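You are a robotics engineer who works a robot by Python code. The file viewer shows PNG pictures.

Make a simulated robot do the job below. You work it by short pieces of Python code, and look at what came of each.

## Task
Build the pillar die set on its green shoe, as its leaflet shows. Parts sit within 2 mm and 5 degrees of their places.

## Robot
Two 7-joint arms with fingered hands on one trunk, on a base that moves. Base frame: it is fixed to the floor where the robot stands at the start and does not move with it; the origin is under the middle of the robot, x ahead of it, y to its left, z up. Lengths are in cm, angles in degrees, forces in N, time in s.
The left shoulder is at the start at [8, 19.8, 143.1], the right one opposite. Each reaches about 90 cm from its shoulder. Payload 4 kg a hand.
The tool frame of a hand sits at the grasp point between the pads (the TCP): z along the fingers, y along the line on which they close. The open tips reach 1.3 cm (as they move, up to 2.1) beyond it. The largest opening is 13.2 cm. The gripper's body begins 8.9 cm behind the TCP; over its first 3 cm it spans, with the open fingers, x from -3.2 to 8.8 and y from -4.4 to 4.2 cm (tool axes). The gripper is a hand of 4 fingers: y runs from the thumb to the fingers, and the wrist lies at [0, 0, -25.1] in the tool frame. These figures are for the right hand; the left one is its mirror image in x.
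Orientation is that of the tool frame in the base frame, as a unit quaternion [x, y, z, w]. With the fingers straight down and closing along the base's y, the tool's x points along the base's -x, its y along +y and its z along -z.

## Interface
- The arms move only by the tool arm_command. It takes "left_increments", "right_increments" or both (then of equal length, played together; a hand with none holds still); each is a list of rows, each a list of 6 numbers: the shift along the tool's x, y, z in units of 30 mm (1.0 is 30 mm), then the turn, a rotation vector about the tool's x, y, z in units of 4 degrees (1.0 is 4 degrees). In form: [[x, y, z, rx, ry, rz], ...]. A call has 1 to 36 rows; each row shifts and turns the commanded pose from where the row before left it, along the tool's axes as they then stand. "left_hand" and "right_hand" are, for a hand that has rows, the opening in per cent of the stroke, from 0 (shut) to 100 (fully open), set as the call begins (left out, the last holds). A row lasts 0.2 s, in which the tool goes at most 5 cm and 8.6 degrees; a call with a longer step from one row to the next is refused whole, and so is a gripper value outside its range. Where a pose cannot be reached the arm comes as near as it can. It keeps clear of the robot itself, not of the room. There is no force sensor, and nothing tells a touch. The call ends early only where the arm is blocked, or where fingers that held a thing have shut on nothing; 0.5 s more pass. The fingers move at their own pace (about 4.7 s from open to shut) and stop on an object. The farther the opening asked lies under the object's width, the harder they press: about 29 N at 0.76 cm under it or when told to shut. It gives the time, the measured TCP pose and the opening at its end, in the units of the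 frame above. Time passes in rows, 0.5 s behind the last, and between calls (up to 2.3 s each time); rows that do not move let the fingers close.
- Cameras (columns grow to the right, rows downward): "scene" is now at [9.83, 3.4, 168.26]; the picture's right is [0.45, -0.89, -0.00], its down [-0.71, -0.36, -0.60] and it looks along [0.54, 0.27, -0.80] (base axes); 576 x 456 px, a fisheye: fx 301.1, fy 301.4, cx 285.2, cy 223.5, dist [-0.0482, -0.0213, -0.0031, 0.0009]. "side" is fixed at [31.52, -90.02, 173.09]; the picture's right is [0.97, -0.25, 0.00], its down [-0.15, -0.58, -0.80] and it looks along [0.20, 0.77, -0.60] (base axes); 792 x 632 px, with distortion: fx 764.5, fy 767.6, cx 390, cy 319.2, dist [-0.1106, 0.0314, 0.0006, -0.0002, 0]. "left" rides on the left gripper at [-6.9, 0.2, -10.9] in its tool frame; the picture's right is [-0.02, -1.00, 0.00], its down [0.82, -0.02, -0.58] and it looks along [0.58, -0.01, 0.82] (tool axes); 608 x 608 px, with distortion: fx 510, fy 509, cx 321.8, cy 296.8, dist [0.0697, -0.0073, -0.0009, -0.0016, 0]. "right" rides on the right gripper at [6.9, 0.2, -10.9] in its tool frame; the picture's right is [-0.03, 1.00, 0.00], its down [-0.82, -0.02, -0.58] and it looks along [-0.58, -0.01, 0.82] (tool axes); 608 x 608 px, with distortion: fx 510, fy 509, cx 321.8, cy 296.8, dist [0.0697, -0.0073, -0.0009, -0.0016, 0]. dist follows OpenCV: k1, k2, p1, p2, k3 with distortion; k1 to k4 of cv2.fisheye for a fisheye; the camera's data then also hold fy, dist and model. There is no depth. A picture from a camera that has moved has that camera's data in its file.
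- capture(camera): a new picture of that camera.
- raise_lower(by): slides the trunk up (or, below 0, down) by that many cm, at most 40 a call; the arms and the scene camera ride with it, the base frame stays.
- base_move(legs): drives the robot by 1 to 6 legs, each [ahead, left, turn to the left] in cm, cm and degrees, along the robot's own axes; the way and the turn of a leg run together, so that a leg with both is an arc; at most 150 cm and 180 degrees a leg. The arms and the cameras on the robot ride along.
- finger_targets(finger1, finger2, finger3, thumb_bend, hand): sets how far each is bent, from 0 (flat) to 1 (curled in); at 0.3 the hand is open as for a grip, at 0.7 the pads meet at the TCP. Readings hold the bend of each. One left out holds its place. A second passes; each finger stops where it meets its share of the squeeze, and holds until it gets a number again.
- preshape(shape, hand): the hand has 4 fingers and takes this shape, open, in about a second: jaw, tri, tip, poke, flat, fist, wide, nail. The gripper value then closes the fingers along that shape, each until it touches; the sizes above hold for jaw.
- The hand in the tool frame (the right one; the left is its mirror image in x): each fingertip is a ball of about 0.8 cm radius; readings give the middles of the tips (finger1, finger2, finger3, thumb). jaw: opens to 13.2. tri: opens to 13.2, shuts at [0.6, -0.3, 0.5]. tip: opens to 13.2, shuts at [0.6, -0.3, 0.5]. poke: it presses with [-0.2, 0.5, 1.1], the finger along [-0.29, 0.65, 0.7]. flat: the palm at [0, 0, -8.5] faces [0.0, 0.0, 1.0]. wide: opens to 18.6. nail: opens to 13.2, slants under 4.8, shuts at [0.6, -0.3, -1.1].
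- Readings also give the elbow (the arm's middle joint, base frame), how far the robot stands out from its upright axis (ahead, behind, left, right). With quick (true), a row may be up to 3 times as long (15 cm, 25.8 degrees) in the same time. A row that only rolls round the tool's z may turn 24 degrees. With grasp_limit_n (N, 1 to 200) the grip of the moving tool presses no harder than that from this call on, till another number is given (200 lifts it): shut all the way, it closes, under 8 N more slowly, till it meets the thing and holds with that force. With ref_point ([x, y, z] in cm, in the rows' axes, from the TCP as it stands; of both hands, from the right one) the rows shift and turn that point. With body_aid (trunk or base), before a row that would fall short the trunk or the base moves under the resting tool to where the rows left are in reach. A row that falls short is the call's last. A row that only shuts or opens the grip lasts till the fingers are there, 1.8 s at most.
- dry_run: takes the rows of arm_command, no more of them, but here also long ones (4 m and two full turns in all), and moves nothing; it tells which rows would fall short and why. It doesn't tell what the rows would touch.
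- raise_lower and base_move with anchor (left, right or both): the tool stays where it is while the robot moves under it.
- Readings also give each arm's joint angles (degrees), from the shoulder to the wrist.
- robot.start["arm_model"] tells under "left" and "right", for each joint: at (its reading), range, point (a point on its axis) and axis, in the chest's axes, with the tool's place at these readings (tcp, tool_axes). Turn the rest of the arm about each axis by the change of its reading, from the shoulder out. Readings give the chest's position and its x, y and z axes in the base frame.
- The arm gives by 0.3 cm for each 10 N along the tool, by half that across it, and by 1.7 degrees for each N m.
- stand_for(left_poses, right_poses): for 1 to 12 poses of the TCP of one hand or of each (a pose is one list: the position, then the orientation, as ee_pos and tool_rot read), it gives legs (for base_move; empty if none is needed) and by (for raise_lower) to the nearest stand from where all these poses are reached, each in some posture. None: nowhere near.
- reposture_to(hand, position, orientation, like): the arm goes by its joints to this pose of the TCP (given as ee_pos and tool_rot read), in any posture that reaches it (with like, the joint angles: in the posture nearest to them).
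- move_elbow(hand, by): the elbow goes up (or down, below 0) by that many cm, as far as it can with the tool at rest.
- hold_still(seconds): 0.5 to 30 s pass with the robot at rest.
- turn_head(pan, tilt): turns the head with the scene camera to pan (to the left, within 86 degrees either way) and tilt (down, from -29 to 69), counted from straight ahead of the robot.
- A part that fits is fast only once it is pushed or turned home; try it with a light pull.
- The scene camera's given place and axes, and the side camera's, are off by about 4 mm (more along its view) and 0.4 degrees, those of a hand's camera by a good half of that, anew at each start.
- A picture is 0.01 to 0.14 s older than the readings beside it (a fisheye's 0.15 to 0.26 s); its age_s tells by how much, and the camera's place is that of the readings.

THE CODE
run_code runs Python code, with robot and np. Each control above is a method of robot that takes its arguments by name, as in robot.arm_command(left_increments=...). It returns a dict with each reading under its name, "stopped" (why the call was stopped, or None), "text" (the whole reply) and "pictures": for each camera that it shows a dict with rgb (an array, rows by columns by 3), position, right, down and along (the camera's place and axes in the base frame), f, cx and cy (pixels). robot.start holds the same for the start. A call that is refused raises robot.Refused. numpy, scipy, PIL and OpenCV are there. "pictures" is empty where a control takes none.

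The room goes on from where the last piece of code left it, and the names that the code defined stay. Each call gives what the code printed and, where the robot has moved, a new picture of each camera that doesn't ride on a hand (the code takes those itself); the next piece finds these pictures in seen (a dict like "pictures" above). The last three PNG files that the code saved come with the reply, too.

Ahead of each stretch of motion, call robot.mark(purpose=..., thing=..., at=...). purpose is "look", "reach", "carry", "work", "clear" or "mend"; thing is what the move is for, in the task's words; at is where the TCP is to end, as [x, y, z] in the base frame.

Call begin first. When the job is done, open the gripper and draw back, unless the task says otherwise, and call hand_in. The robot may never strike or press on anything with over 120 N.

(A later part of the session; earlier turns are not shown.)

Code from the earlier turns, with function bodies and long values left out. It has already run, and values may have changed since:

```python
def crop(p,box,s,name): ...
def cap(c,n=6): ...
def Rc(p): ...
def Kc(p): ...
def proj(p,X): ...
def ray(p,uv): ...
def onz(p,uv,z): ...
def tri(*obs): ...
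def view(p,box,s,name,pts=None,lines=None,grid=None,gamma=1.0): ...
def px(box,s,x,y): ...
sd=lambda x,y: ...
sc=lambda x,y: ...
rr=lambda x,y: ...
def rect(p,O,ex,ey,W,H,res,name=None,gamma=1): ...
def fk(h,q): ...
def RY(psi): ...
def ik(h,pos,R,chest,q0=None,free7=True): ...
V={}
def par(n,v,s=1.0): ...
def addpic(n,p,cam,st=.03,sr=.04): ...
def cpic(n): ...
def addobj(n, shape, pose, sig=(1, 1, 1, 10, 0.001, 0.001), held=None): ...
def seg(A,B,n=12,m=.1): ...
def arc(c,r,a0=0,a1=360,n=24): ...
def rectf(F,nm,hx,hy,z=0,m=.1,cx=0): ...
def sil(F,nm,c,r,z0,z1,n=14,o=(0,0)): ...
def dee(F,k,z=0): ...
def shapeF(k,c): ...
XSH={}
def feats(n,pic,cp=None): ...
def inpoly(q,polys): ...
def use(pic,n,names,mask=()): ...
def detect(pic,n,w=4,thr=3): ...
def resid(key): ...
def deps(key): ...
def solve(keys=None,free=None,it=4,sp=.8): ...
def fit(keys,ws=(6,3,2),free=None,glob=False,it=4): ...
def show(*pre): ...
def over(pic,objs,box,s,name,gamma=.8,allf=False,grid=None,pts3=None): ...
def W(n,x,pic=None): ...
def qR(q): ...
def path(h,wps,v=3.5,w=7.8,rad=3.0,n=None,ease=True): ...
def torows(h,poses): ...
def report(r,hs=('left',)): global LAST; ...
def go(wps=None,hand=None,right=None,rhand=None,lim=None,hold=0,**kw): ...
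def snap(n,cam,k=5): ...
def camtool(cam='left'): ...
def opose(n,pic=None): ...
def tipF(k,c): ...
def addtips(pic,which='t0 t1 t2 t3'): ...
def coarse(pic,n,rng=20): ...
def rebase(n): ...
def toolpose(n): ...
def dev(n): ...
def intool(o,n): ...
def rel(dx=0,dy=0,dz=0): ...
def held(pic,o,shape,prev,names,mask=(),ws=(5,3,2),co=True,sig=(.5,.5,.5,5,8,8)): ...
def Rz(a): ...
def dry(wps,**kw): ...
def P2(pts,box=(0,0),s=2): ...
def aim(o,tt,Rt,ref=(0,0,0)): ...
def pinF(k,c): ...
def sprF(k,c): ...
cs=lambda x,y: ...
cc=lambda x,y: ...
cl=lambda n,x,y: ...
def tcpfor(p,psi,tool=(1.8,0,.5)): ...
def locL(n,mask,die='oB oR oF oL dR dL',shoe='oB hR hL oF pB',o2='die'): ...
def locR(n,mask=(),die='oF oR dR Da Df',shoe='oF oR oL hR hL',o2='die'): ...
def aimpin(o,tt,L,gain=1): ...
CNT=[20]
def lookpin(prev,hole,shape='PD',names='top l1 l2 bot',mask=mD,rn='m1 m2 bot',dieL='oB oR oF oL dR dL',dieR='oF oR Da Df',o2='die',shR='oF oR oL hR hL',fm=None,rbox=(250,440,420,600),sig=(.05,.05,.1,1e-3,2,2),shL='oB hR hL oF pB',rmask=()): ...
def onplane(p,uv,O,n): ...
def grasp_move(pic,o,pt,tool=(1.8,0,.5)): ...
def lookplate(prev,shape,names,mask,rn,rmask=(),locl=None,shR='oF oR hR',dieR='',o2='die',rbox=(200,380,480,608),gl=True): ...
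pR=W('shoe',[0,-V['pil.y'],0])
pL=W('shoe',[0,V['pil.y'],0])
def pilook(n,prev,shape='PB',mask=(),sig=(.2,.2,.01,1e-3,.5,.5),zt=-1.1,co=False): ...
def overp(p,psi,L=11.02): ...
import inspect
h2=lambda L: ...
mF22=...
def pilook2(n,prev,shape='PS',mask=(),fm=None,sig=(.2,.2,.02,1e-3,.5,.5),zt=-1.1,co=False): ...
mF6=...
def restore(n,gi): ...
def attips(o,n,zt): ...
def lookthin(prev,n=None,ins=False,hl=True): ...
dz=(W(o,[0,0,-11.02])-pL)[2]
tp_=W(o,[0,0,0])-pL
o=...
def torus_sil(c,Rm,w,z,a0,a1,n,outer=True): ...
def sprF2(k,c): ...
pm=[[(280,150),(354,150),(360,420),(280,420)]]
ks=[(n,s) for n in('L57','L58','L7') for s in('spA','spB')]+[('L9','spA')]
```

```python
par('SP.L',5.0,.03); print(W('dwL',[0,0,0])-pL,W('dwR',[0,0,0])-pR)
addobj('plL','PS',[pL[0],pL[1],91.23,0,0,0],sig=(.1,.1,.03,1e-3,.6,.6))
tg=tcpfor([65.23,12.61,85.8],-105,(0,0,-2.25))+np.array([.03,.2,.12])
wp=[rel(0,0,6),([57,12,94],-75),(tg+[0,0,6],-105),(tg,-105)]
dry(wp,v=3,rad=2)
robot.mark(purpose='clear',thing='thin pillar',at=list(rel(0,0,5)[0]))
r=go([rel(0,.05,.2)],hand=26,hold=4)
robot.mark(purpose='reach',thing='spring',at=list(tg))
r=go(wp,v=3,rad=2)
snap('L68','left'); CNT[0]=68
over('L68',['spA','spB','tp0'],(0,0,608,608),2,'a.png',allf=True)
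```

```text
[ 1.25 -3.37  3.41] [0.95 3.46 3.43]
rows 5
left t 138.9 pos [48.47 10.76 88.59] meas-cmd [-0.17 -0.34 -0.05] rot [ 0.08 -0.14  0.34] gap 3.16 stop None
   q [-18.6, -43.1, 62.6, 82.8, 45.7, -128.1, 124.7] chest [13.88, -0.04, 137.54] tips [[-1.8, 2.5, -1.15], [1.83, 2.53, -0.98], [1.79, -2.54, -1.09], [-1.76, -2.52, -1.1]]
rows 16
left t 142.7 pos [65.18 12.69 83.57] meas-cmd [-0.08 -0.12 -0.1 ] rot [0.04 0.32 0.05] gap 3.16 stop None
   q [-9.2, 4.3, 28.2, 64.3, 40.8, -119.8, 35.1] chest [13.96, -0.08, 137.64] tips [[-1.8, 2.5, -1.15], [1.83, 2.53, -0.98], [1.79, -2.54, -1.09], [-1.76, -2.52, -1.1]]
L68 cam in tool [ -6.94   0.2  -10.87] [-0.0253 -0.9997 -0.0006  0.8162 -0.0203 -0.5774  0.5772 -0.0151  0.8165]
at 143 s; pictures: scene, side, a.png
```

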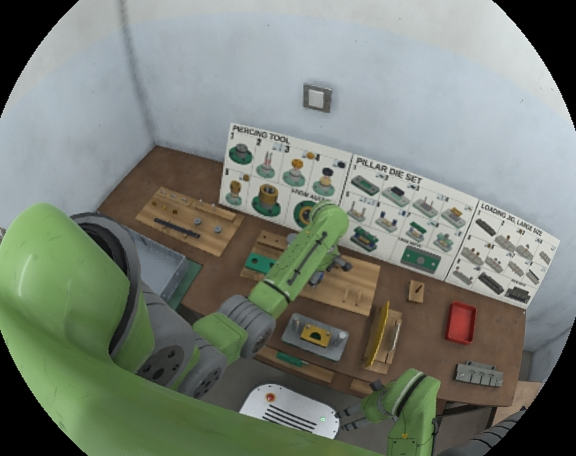

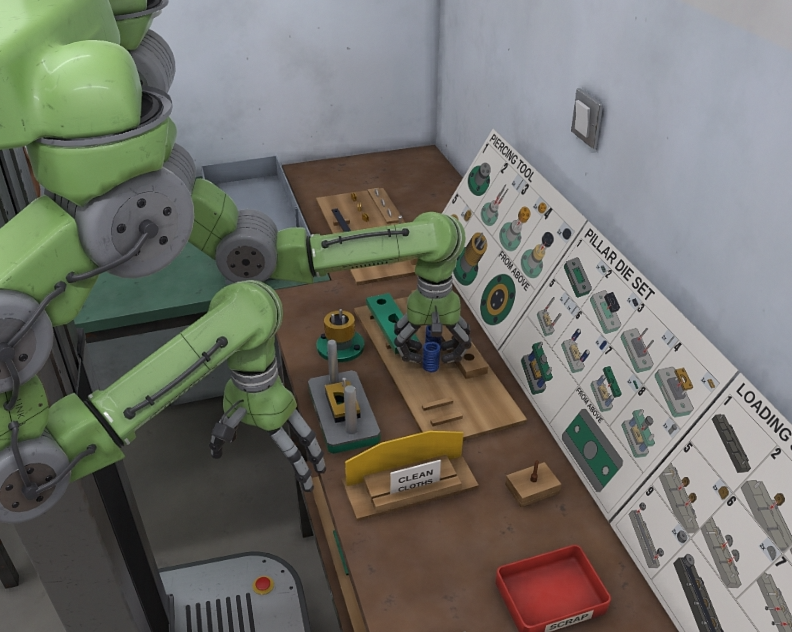

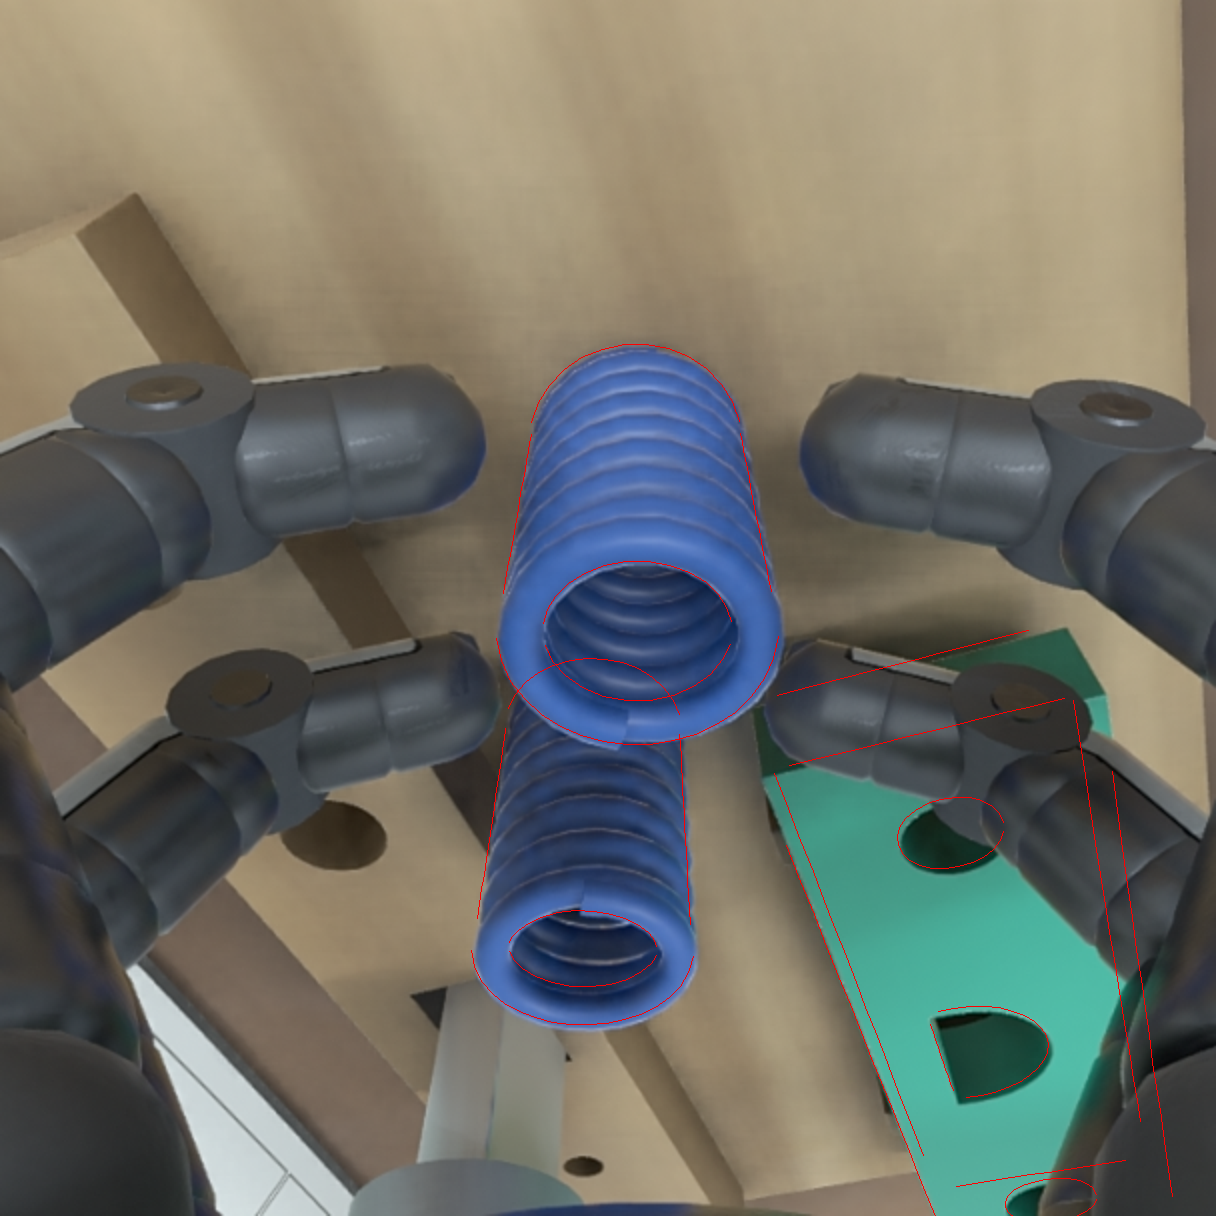

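```python
use('L68','spA','to ti tf s1 s2 bot'); use('L68','spB','to ti tf s1 s2',[[(240,200),(400,200),(400,380),(240,380)]]); use('L68','tp0','oF Da Df',mF22)
fit([('L68',k) for k in('spA','spB','tp0')],(5,3,2),['L68','spA','spB','SP']); dev('L68'); show('spA'); show('spB'); show('SP'); ti=intool('spA','L68')[0]; print(ti)
if np.hypot(*ti[:2])<.2:
    d=RY(-105)@[ti[0],ti[1]-.03,0]
    r=go([rel(*(.7*d))],hand=6,lim=20,hold=7)
    robot.mark(purpose='carry',thing='spring',at=[pR[0],pR[1],84.75])
    r=go([rel(0,0,.8)],v=.3)
    snap('L69','left'); CNT[0]=69
    over('L69',['spB','tp0'],(0,0,608,608),2,'a.png',allf=True)
```

```text
('L68', 'spA') 88 med 0.34 out 16
('L68', 'spB') 68 med 0.24 out 6
('L68', 'tp0') 43 med 0.17 out 1
L68 true-cmd [-0.04 -0.17 -0.26] [-0.02  0.32  0.14]
spA x=65.232(0.02) y=12.623(0.07) z=85.766(0.08) a=0.000(0.00) i=0.000(0.00) j=0.000(0.00)
spB x=67.258(0.03) y=17.817(0.12) z=85.798(0.08) a=0.000(0.00) i=0.000(0.00) j=0.000(0.00)
SP r=1.549(0.01) ri=1.041(0.01) L=5.001(0.03)
[-0.02  0.   -2.35]
rows 8
left t 145.6 pos [65.23 12.59 83.6 ] meas-cmd [-0.01 -0.22 -0.07] rot [0.04 0.32 0.05] gap 0.96 stop None
   q [-9.3, 4.3, 28.2, 64.3, 40.8, -119.9, 35.2] chest [13.96, -0.08, 137.64] tips [[-1.75, 1.18, -1.16], [1.75, 0.88, -1.35], [1.69, -1.07, -1.29], [-1.94, -1.29, -1.19]]
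rows 3
left t 146.7 pos [65.25 12.5  84.42] meas-cmd [ 0.01 -0.31 -0.05] rot [0.04 0.32 0.05] gap 0.95 stop None
   q [-9.4, 3.5, 29.7, 64.9, 42.0, -121.9, 36.5] chest [13.97, -0.08, 137.64] tips [[-1.73, 1.22, -1.1], [1.75, 0.88, -1.35], [1.69, -1.07, -1.29], [-1.94, -1.29, -1.19]]
L69 cam in tool [ -6.91  -0.02 -10.89] [-0.0245 -0.9997  0.0007  0.8157 -0.0204 -0.5782  0.578  -0.0136  0.8159]
at 147 s; pictures: scene, side, a.png
```

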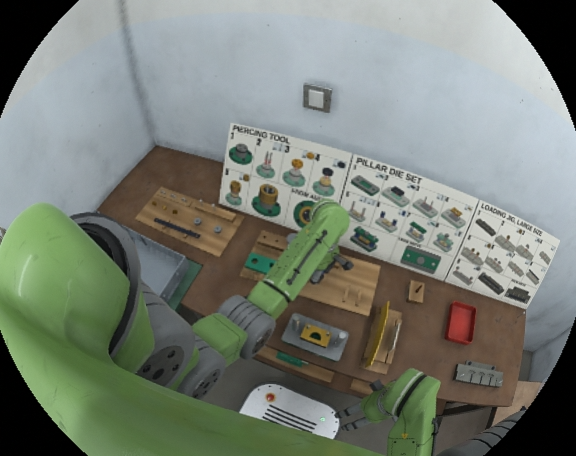

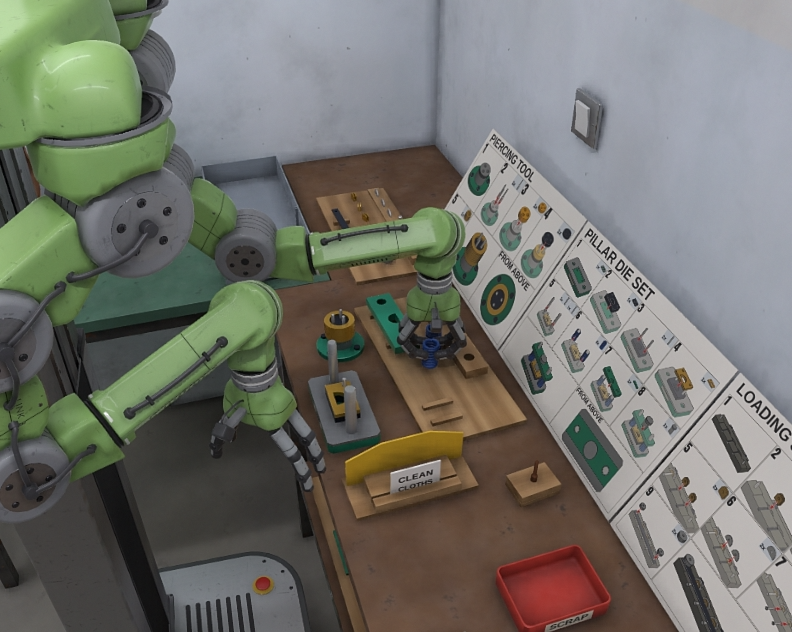

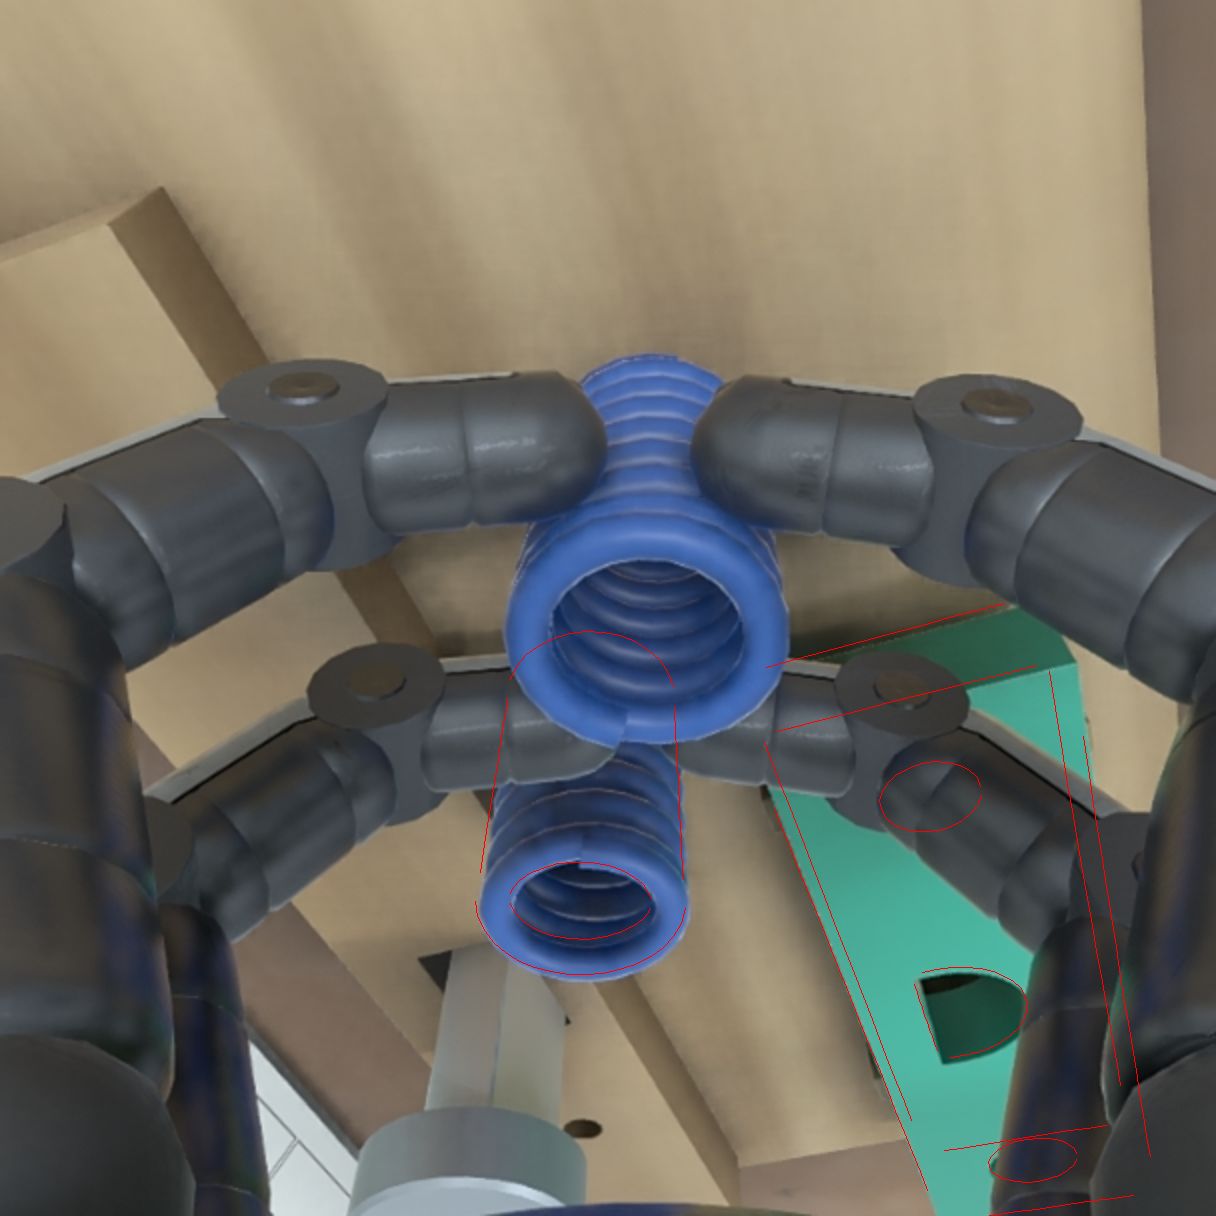

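```python
mSP=[h2([(380,365),(575,365),(612,420),(612,470),(560,520),(380,540)]),h2([(686,430),(730,370),(920,375),(920,545),(750,535),(686,480)])]
use('L69','spB','to ti tf s1 s2',[[(230,170),(400,170),(400,400),(230,400)]]); use('L69','tp0','oF Da Df',mF22+[h2([(1015,930),(1216,930),(1216,1216),(960,1216)])])
fit([('L69',k) for k in('spB','tp0')],(6,3,2),['L69']); dev('L69')
addobj('h69','SP',[65.2,12.55,86.5,0,0,0],sig=(.3,.3,.3,1e-3,3,3),held='L69'); use('L69','h69','to ti tf s1 s2 bot',mSP); fit([('L69','h69')],(7,5,3,2),['h69']); show('h69'); ti,Ri=intool('h69','L69'); print(ti,ti+Ri@[0,0,-5])
over('L69',['h69','spB','tp0'],(200,150,440,400),4,'a.png')
snap('R69','right'); locR('R69',[[(385,515),(418,515),(418,608),(385,608)],[(240,420),(300,420),(300,608),(240,608)]],'Da Df oF oR','oF oR oL','str'); use('R69','plR','top s1 s2'); fit([('R69','plR')],(4,3,2),['plR']); show('plR')
use('R69','plL','m1 m2',[[(370,480),(430,480),(430,527),(370,527)]]); fit([('R69','plL')],(4,3,2),['plL']); show('plL')
over('R69',['plR','plL','shoe'],(200,380,480,608),4,'b.png'); print(pL,pR)
```

```text
('L69', 'spB') 54 med 0.28 out 7
('L69', 'tp0') 34 med 0.21 out 4
L69 true-cmd [-0.11 -0.33 -0.14] [0.01 0.19 0.12]
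('L69', 'h69') 58 med 0.47 out 11
h69 x=65.072(0.01) y=12.439(0.02) z=86.672(0.02) a=0.000(0.00) i=2.253(0.19) j=0.714(0.28)
[-0.05 -0.05 -2.35] [ 0.12 -0.14  2.65]
R69 cam in tool [  7.13   0.2  -10.78] [-0.0264  0.9996  0.0017 -0.8157 -0.0206 -0.5782 -0.5779 -0.0166  0.8159]
('R69', 'shoe') 31 med 0.12 out 0
('R69', 'str') 52 med 0.31 out 0
('R69', 'plR') 46 med 0.19 out 4
plR x=47.421(0.04) y=-0.766(0.04) z=91.232(0.02) a=0.000(0.00) i=0.082(0.38) j=-0.125(0.38)
('R69', 'plL') 17 med 0.22 out 1
plL x=46.897(0.07) y=11.658(0.09) z=91.230(0.03) a=0.000(0.00) i=0.042(0.56) j=0.049(0.48)
[46.88 11.66 81.97] [47.41 -0.77 81.97]
at 147 s; pictures: a.png, b.png
```

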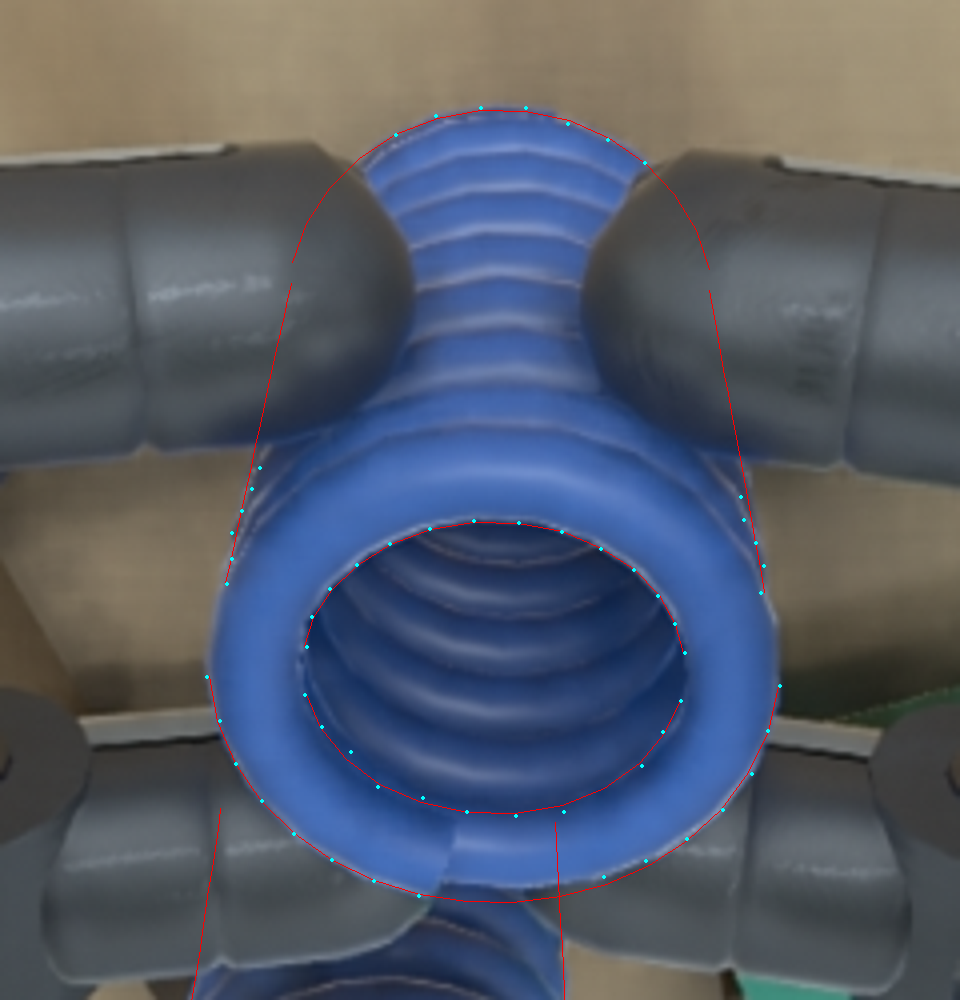

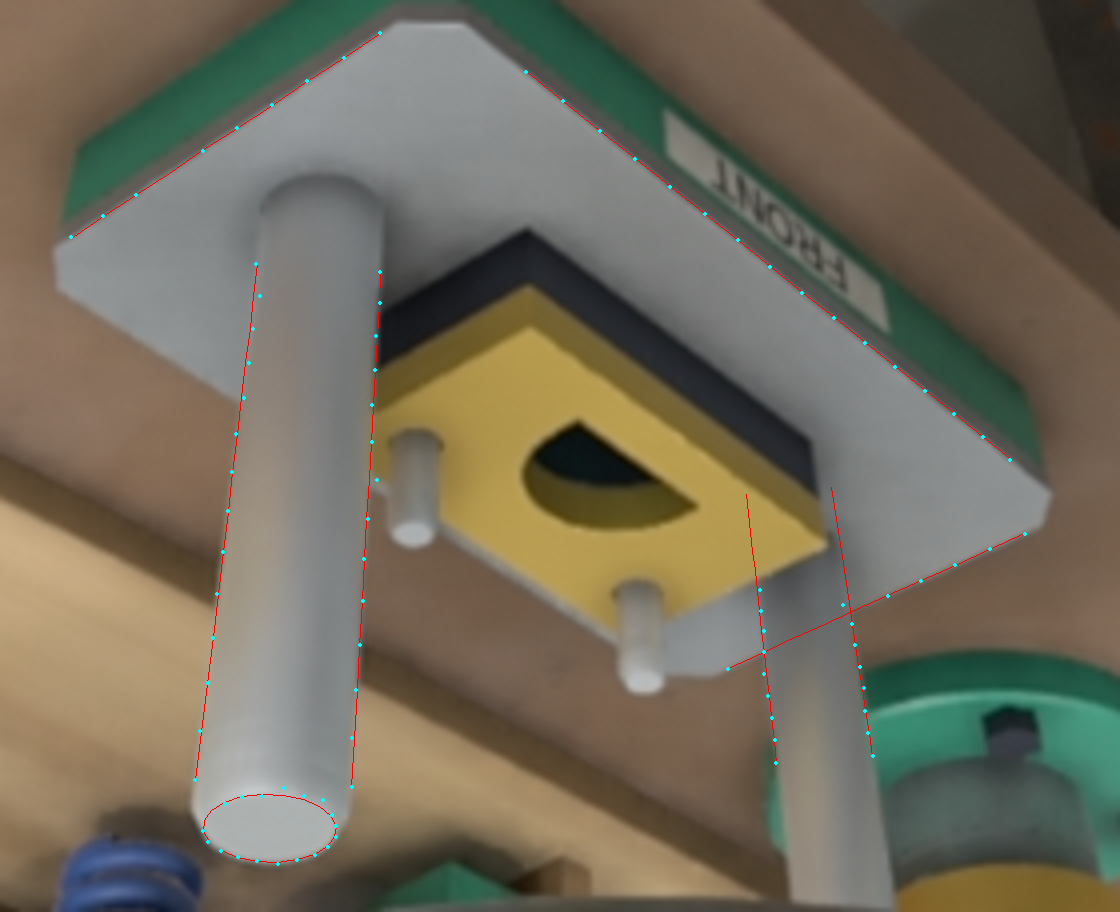

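```python
w=aimpin('h69',[47.42,-.77,91.85],5.0,gain=.7); w=(w[0]+[0.03,0,0],w[1])
wp=[rel(0,0,4.5),(np.array([54,4,95.3]),w[1]),(w[0]+[0,0,1.2],w[1]),w]
print(w[0]); print(dry(wp,v=2.2,rad=2.5))
r=go(wp,v=2.2,rad=2.5)
snap('L70','left'); snap('R70','right'); CNT[0]=70
over('L70',['shoe','str','plR','plL'],(0,0,608,608),2,'a.png',allf=True); over('R70',['shoe'],(200,380,480,608),4,'b.png',allf=True)
```

```text
[47.65 -0.52 94.64]
True
rows 15
left t 150.1 pos [47.61 -0.77 94.6 ] meas-cmd [-0.04 -0.25 -0.04] rot [0.39 0.17 0.14] gap 0.95 stop None
   q [-38.0, -32.0, 63.8, 81.1, 59.5, -146.1, 82.1] chest [13.88, -0.09, 137.7] tips [[-1.79, 1.24, -1.23], [1.75, 0.88, -1.35], [1.69, -1.07, -1.29], [-1.94, -1.29, -1.19]]
L70 cam in tool [ -7.01   0.17 -10.9 ] [-0.0253 -0.9997 -0.0003  0.8171 -0.0205 -0.5761  0.5759 -0.0148  0.8174]
R70 cam in tool [  7.14   0.19 -10.87] [-0.0271  0.9996  0.0009 -0.8151 -0.0216 -0.579  -0.5787 -0.0164  0.8153]
at 150 s; pictures: scene, side, a.png, b.png
```

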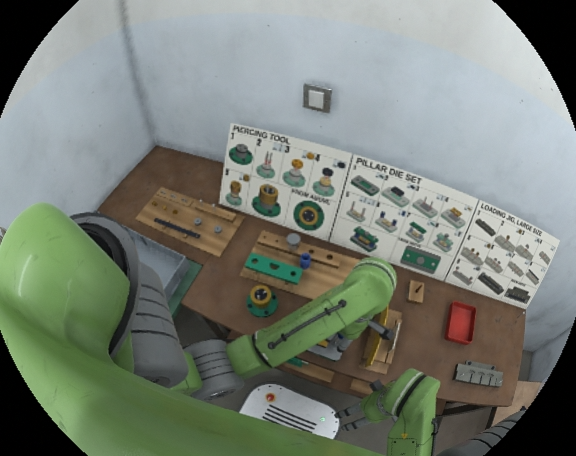

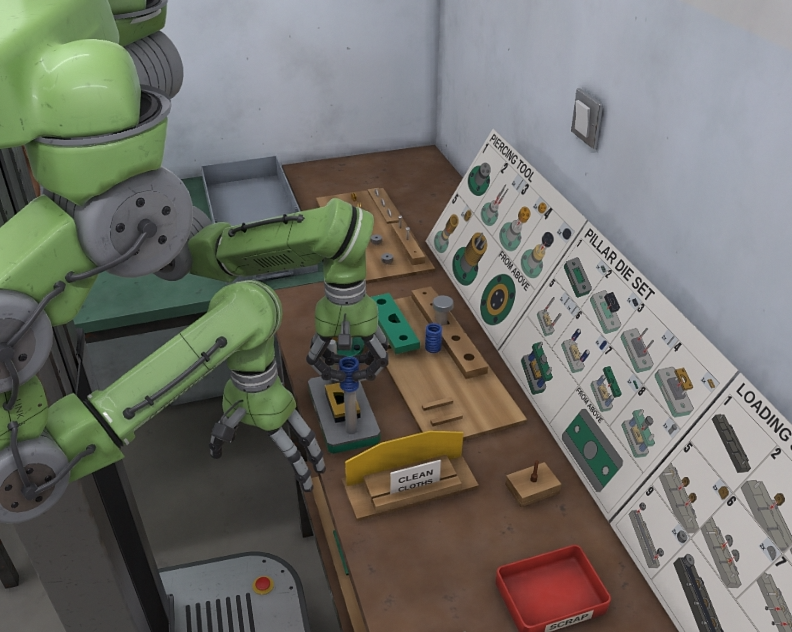

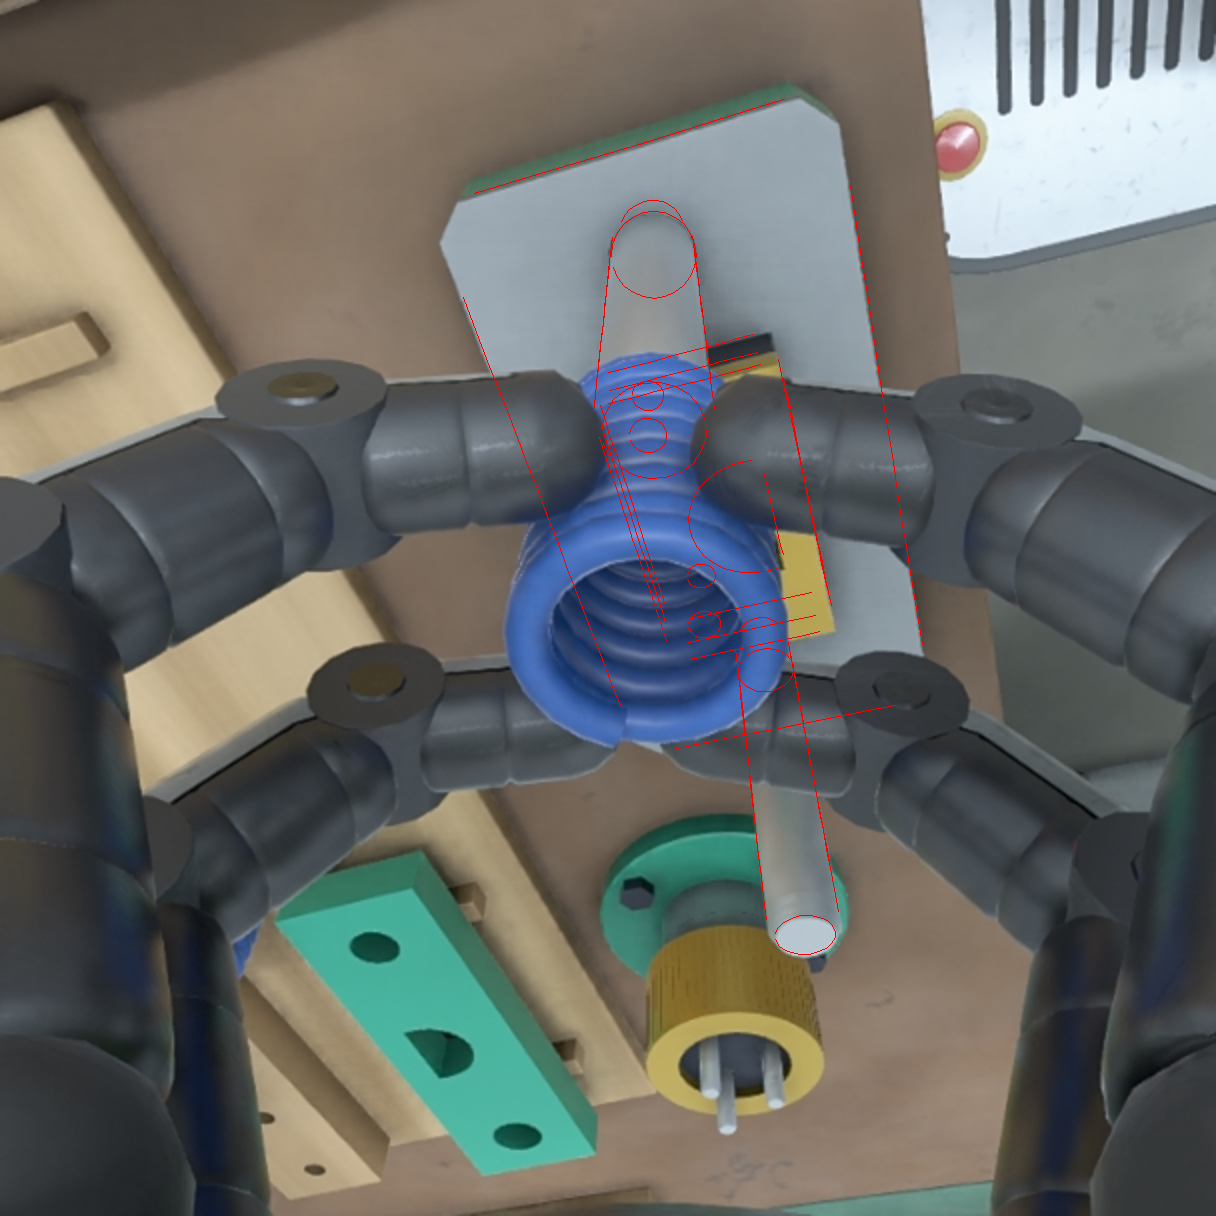

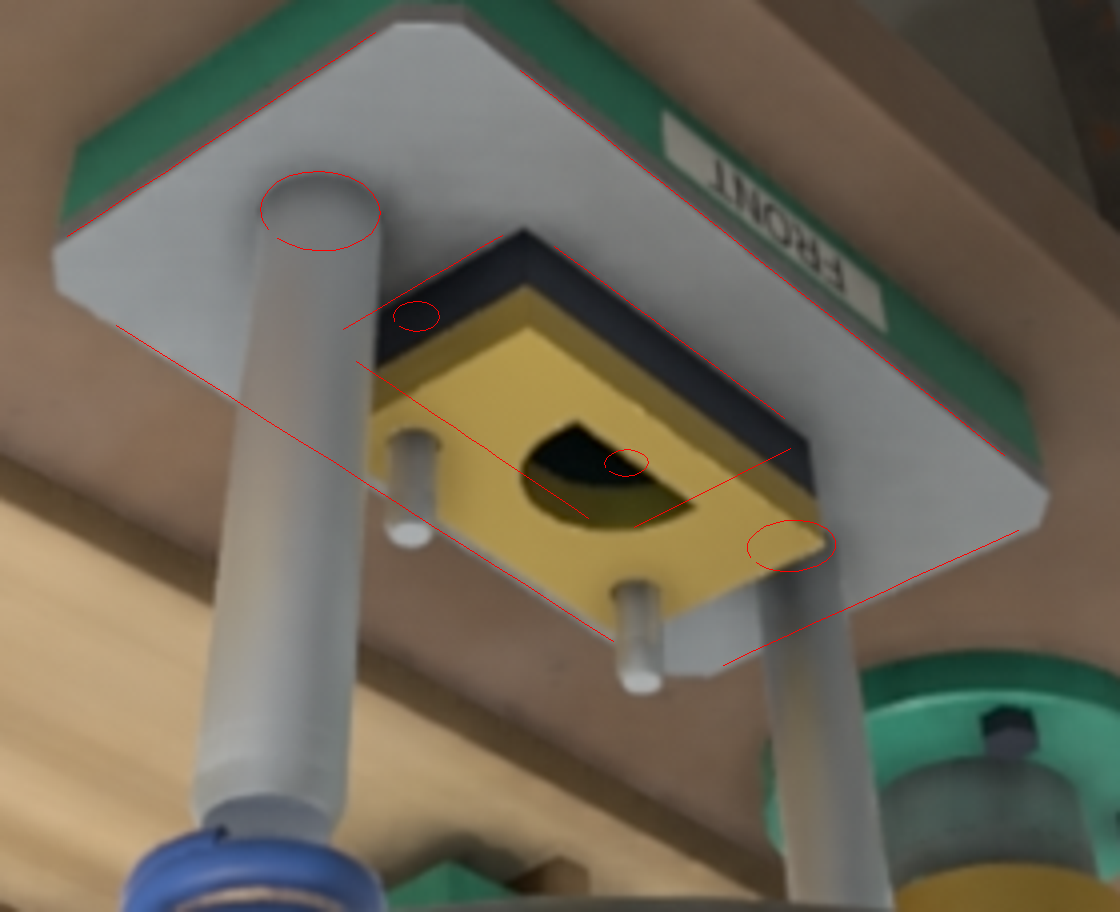

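```python
mBody=[[(245,170),(400,170),(400,395),(245,395)]]
mRP=[[(385,515),(418,515),(430,608),(385,608)],[(240,420),(300,420),(300,608),(240,608)]]
def lookspr(prev,pil,n=None,rn='bot',rm=(),other='plL',extra=()):
    if n is None:
        CNT[0]+=1; n=CNT[0]; snap(f'L{n}','left'); snap(f'R{n}','right')
    l,r_,o=f'L{n}',f'R{n}',f'h{n}'
    use(l,'shoe','oB oR oF oL',mF6+mBody); kl=[(l,'shoe')]
    for ob,nm in extra: use(l,ob,nm,mF6+mBody); kl.append((l,ob))
    fit(kl,(6,3,2),[l])
    locR(r_,mRP+list(rm),'Da Df oF oR','oF oR oL','str')
    held(l,o,'SP',prev,'to ti tf s1 s2 bot',mSP,sig=(.05,.05,.1,1e-3,2,2),co=False,ws=(5,3,2)); ks=kl+[(l,o)]
    if rn: use(r_,o,rn,[[(0,604),(608,604),(608,700),(0,700)]]+list(rm)); ks.append((r_,o)); fit(ks,(5,3,2),[o,l]); show(o)
    dev(l); p=W(pil,[0,0,0]); print('bottom-pillartop',W(o,[0,0,-5])-p,'top',W(o,[0,0,0])-p)
    over(l,[o]+[k[1] for k in kl],(0,0,608,608),2,'a.png'); over(r_,['shoe',o,pil],(200,380,480,608),4,'b.png'); return o
o=lookspr('h69','plR',70,extra=[('plL','top'),('tp0','oF oB oR hR hL Da Df')])
```

```text
('L70', 'shoe') 21 med 0.18 out 1
('L70', 'plL') 20 med 0.20 out 0
('L70', 'tp0') 120 med 0.19 out 0
('R70', 'shoe') 31 med 0.12 out 0
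('R70', 'str') 52 med 0.26 out 0
('L70', 'h70') 60 med 0.33 out 14
h70 x=47.477(0.01) y=-0.971(0.01) z=96.924(0.02) a=-0.000(0.00) i=0.989(0.16) j=1.049(0.29)
in tool [-0.08 -0.04 -2.37]
('L70', 'shoe') 21 med 0.16 out 1
('L70', 'plL') 20 med 0.17 out 0
('L70', 'tp0') 120 med 0.19 out 0
('L70', 'h70') 58 med 0.26 out 11
('R70', 'h70') 13 med 0.54 out 3
h70 x=47.483(0.02) y=-0.978(0.02) z=96.933(0.02) a=-0.000(0.00) i=0.980(0.16) j=1.025(0.27)
L70 true-cmd [-0.1  -0.44 -0.09] [0.27 0.18 0.13]
bottom-pillartop [-0.03 -0.13  0.7 ] top [ 0.06 -0.21  5.7 ]
at 150 s; pictures: a.png, b.png
```

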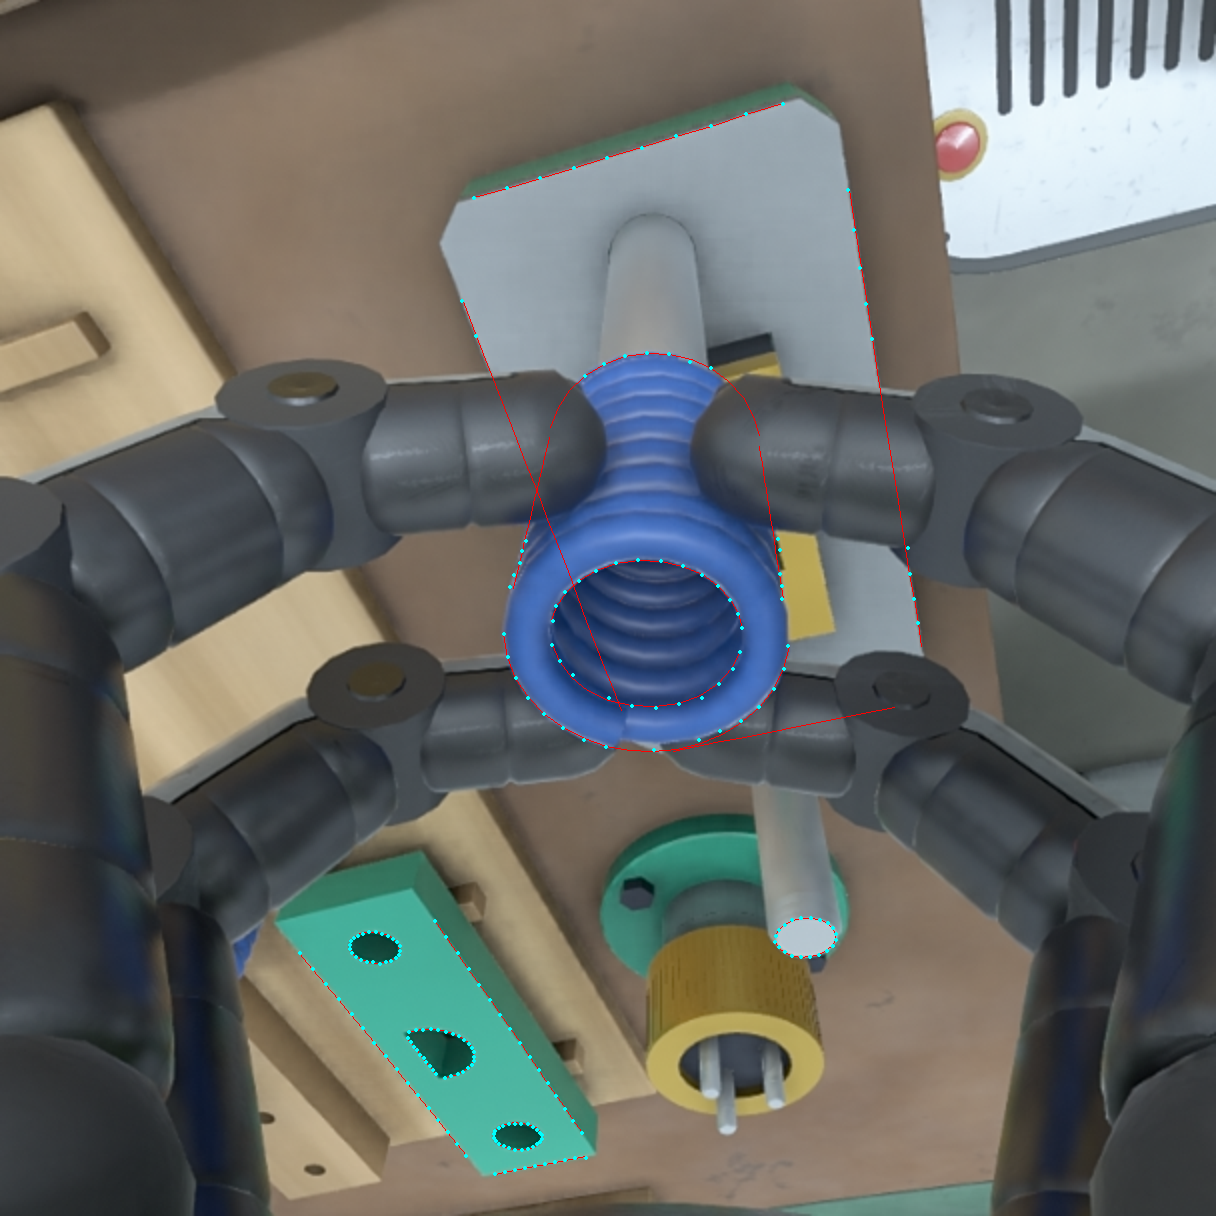

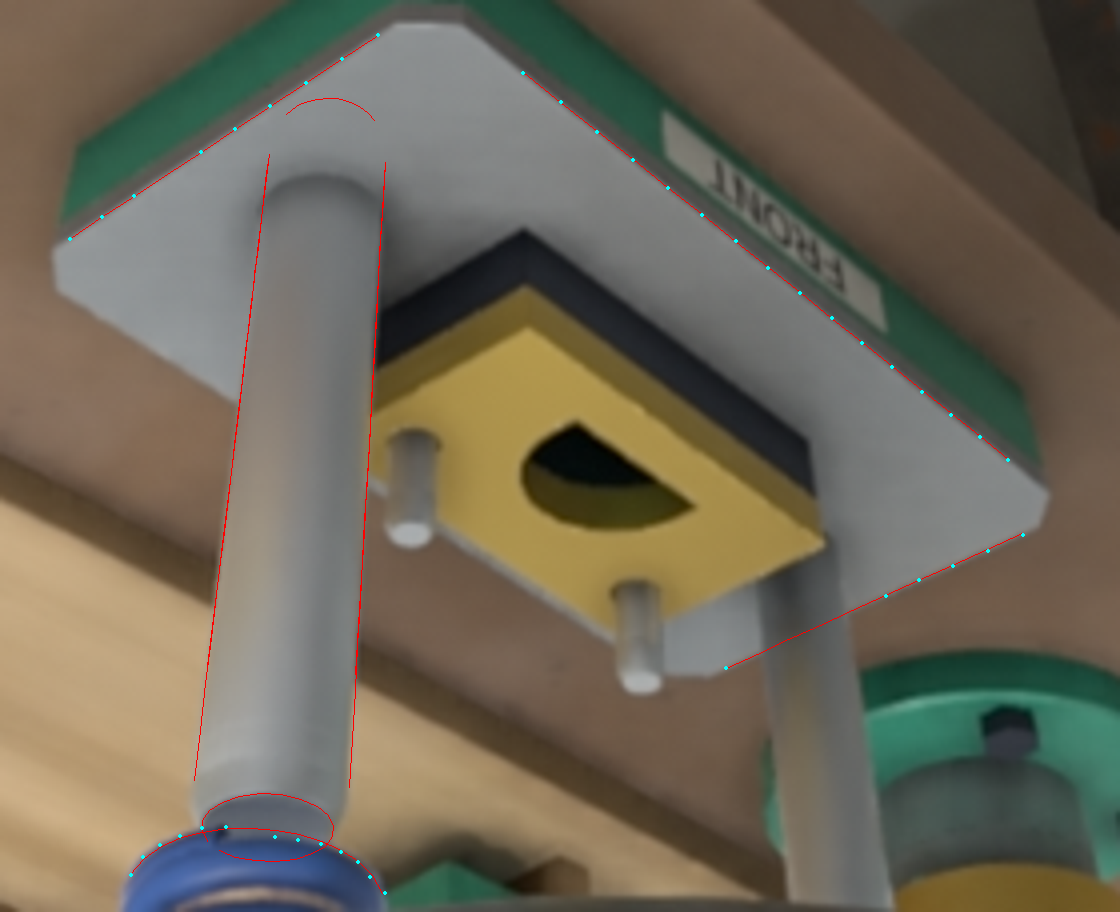

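```python
pt=W('plR',[0,0,0])
w=aimpin(o,pt+[0,0,.3],5.0,gain=.5)
r=go([w,(w[0]-[0,0,2.3],w[1])],v=.45,rad=.2)
o=lookspr(o,'plR',rn='bot s1 s2',extra=[('plL','top'),('tp0','oF oB hL Da Df')])
```

```text
rows 8
left t 152.0 pos [47.6  -0.81 91.91] meas-cmd [-0.06 -0.44 -0.03] rot [ 0.11 -0.2   0.22] gap 0.92 stop None
   q [-37.8, -30.6, 56.8, 84.1, 53.7, -138.4, 76.1] chest [13.87, -0.09, 137.7] tips [[-1.8, 1.24, -1.09], [1.75, 0.88, -1.35], [1.69, -1.07, -1.29], [-1.94, -1.29, -1.19]]
L71 cam in tool [ -6.76   0.14 -10.83] [-0.0223 -0.9998  0.0002  0.8162 -0.0183 -0.5774  0.5773 -0.0127  0.8164]
R71 cam in tool [  7.12   0.18 -10.88] [-0.0271  0.9996  0.0001 -0.816  -0.022  -0.5776 -0.5774 -0.0157  0.8163]
('L71', 'shoe') 22 med 0.15 out 0
('L71', 'plL') 20 med 0.14 out 0
('L71', 'tp0') 82 med 0.18 out 0
('R71', 'shoe') 31 med 0.11 out 0
('R71', 'str') 52 med 0.27 out 0
('L71', 'h71') 57 med 0.35 out 9
h71 x=47.397(0.01) y=-0.835(0.01) z=94.198(0.02) a=0.007(0.00) i=0.618(0.16) j=0.283(0.28)
in tool [-0.09 -0.03 -2.37]
('L71', 'shoe') 22 med 0.17 out 0
('L71', 'plL') 20 med 0.16 out 0
('L71', 'tp0') 82 med 0.18 out 0
('L71', 'h71') 56 med 0.32 out 9
('R71', 'h71') 30 med 0.47 out 6
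h71 x=47.405(0.01) y=-0.843(0.02) z=94.209(0.02) a=0.007(0.00) i=0.652(0.16) j=0.215(0.25)
L71 true-cmd [-0.15 -0.47 -0.1 ] [ 0.03 -0.18  0.15]
bottom-pillartop [-0.04 -0.02 -2.02] top [-0.02 -0.08  2.98]
at 152 s; pictures: scene, side, a.png, b.png
```

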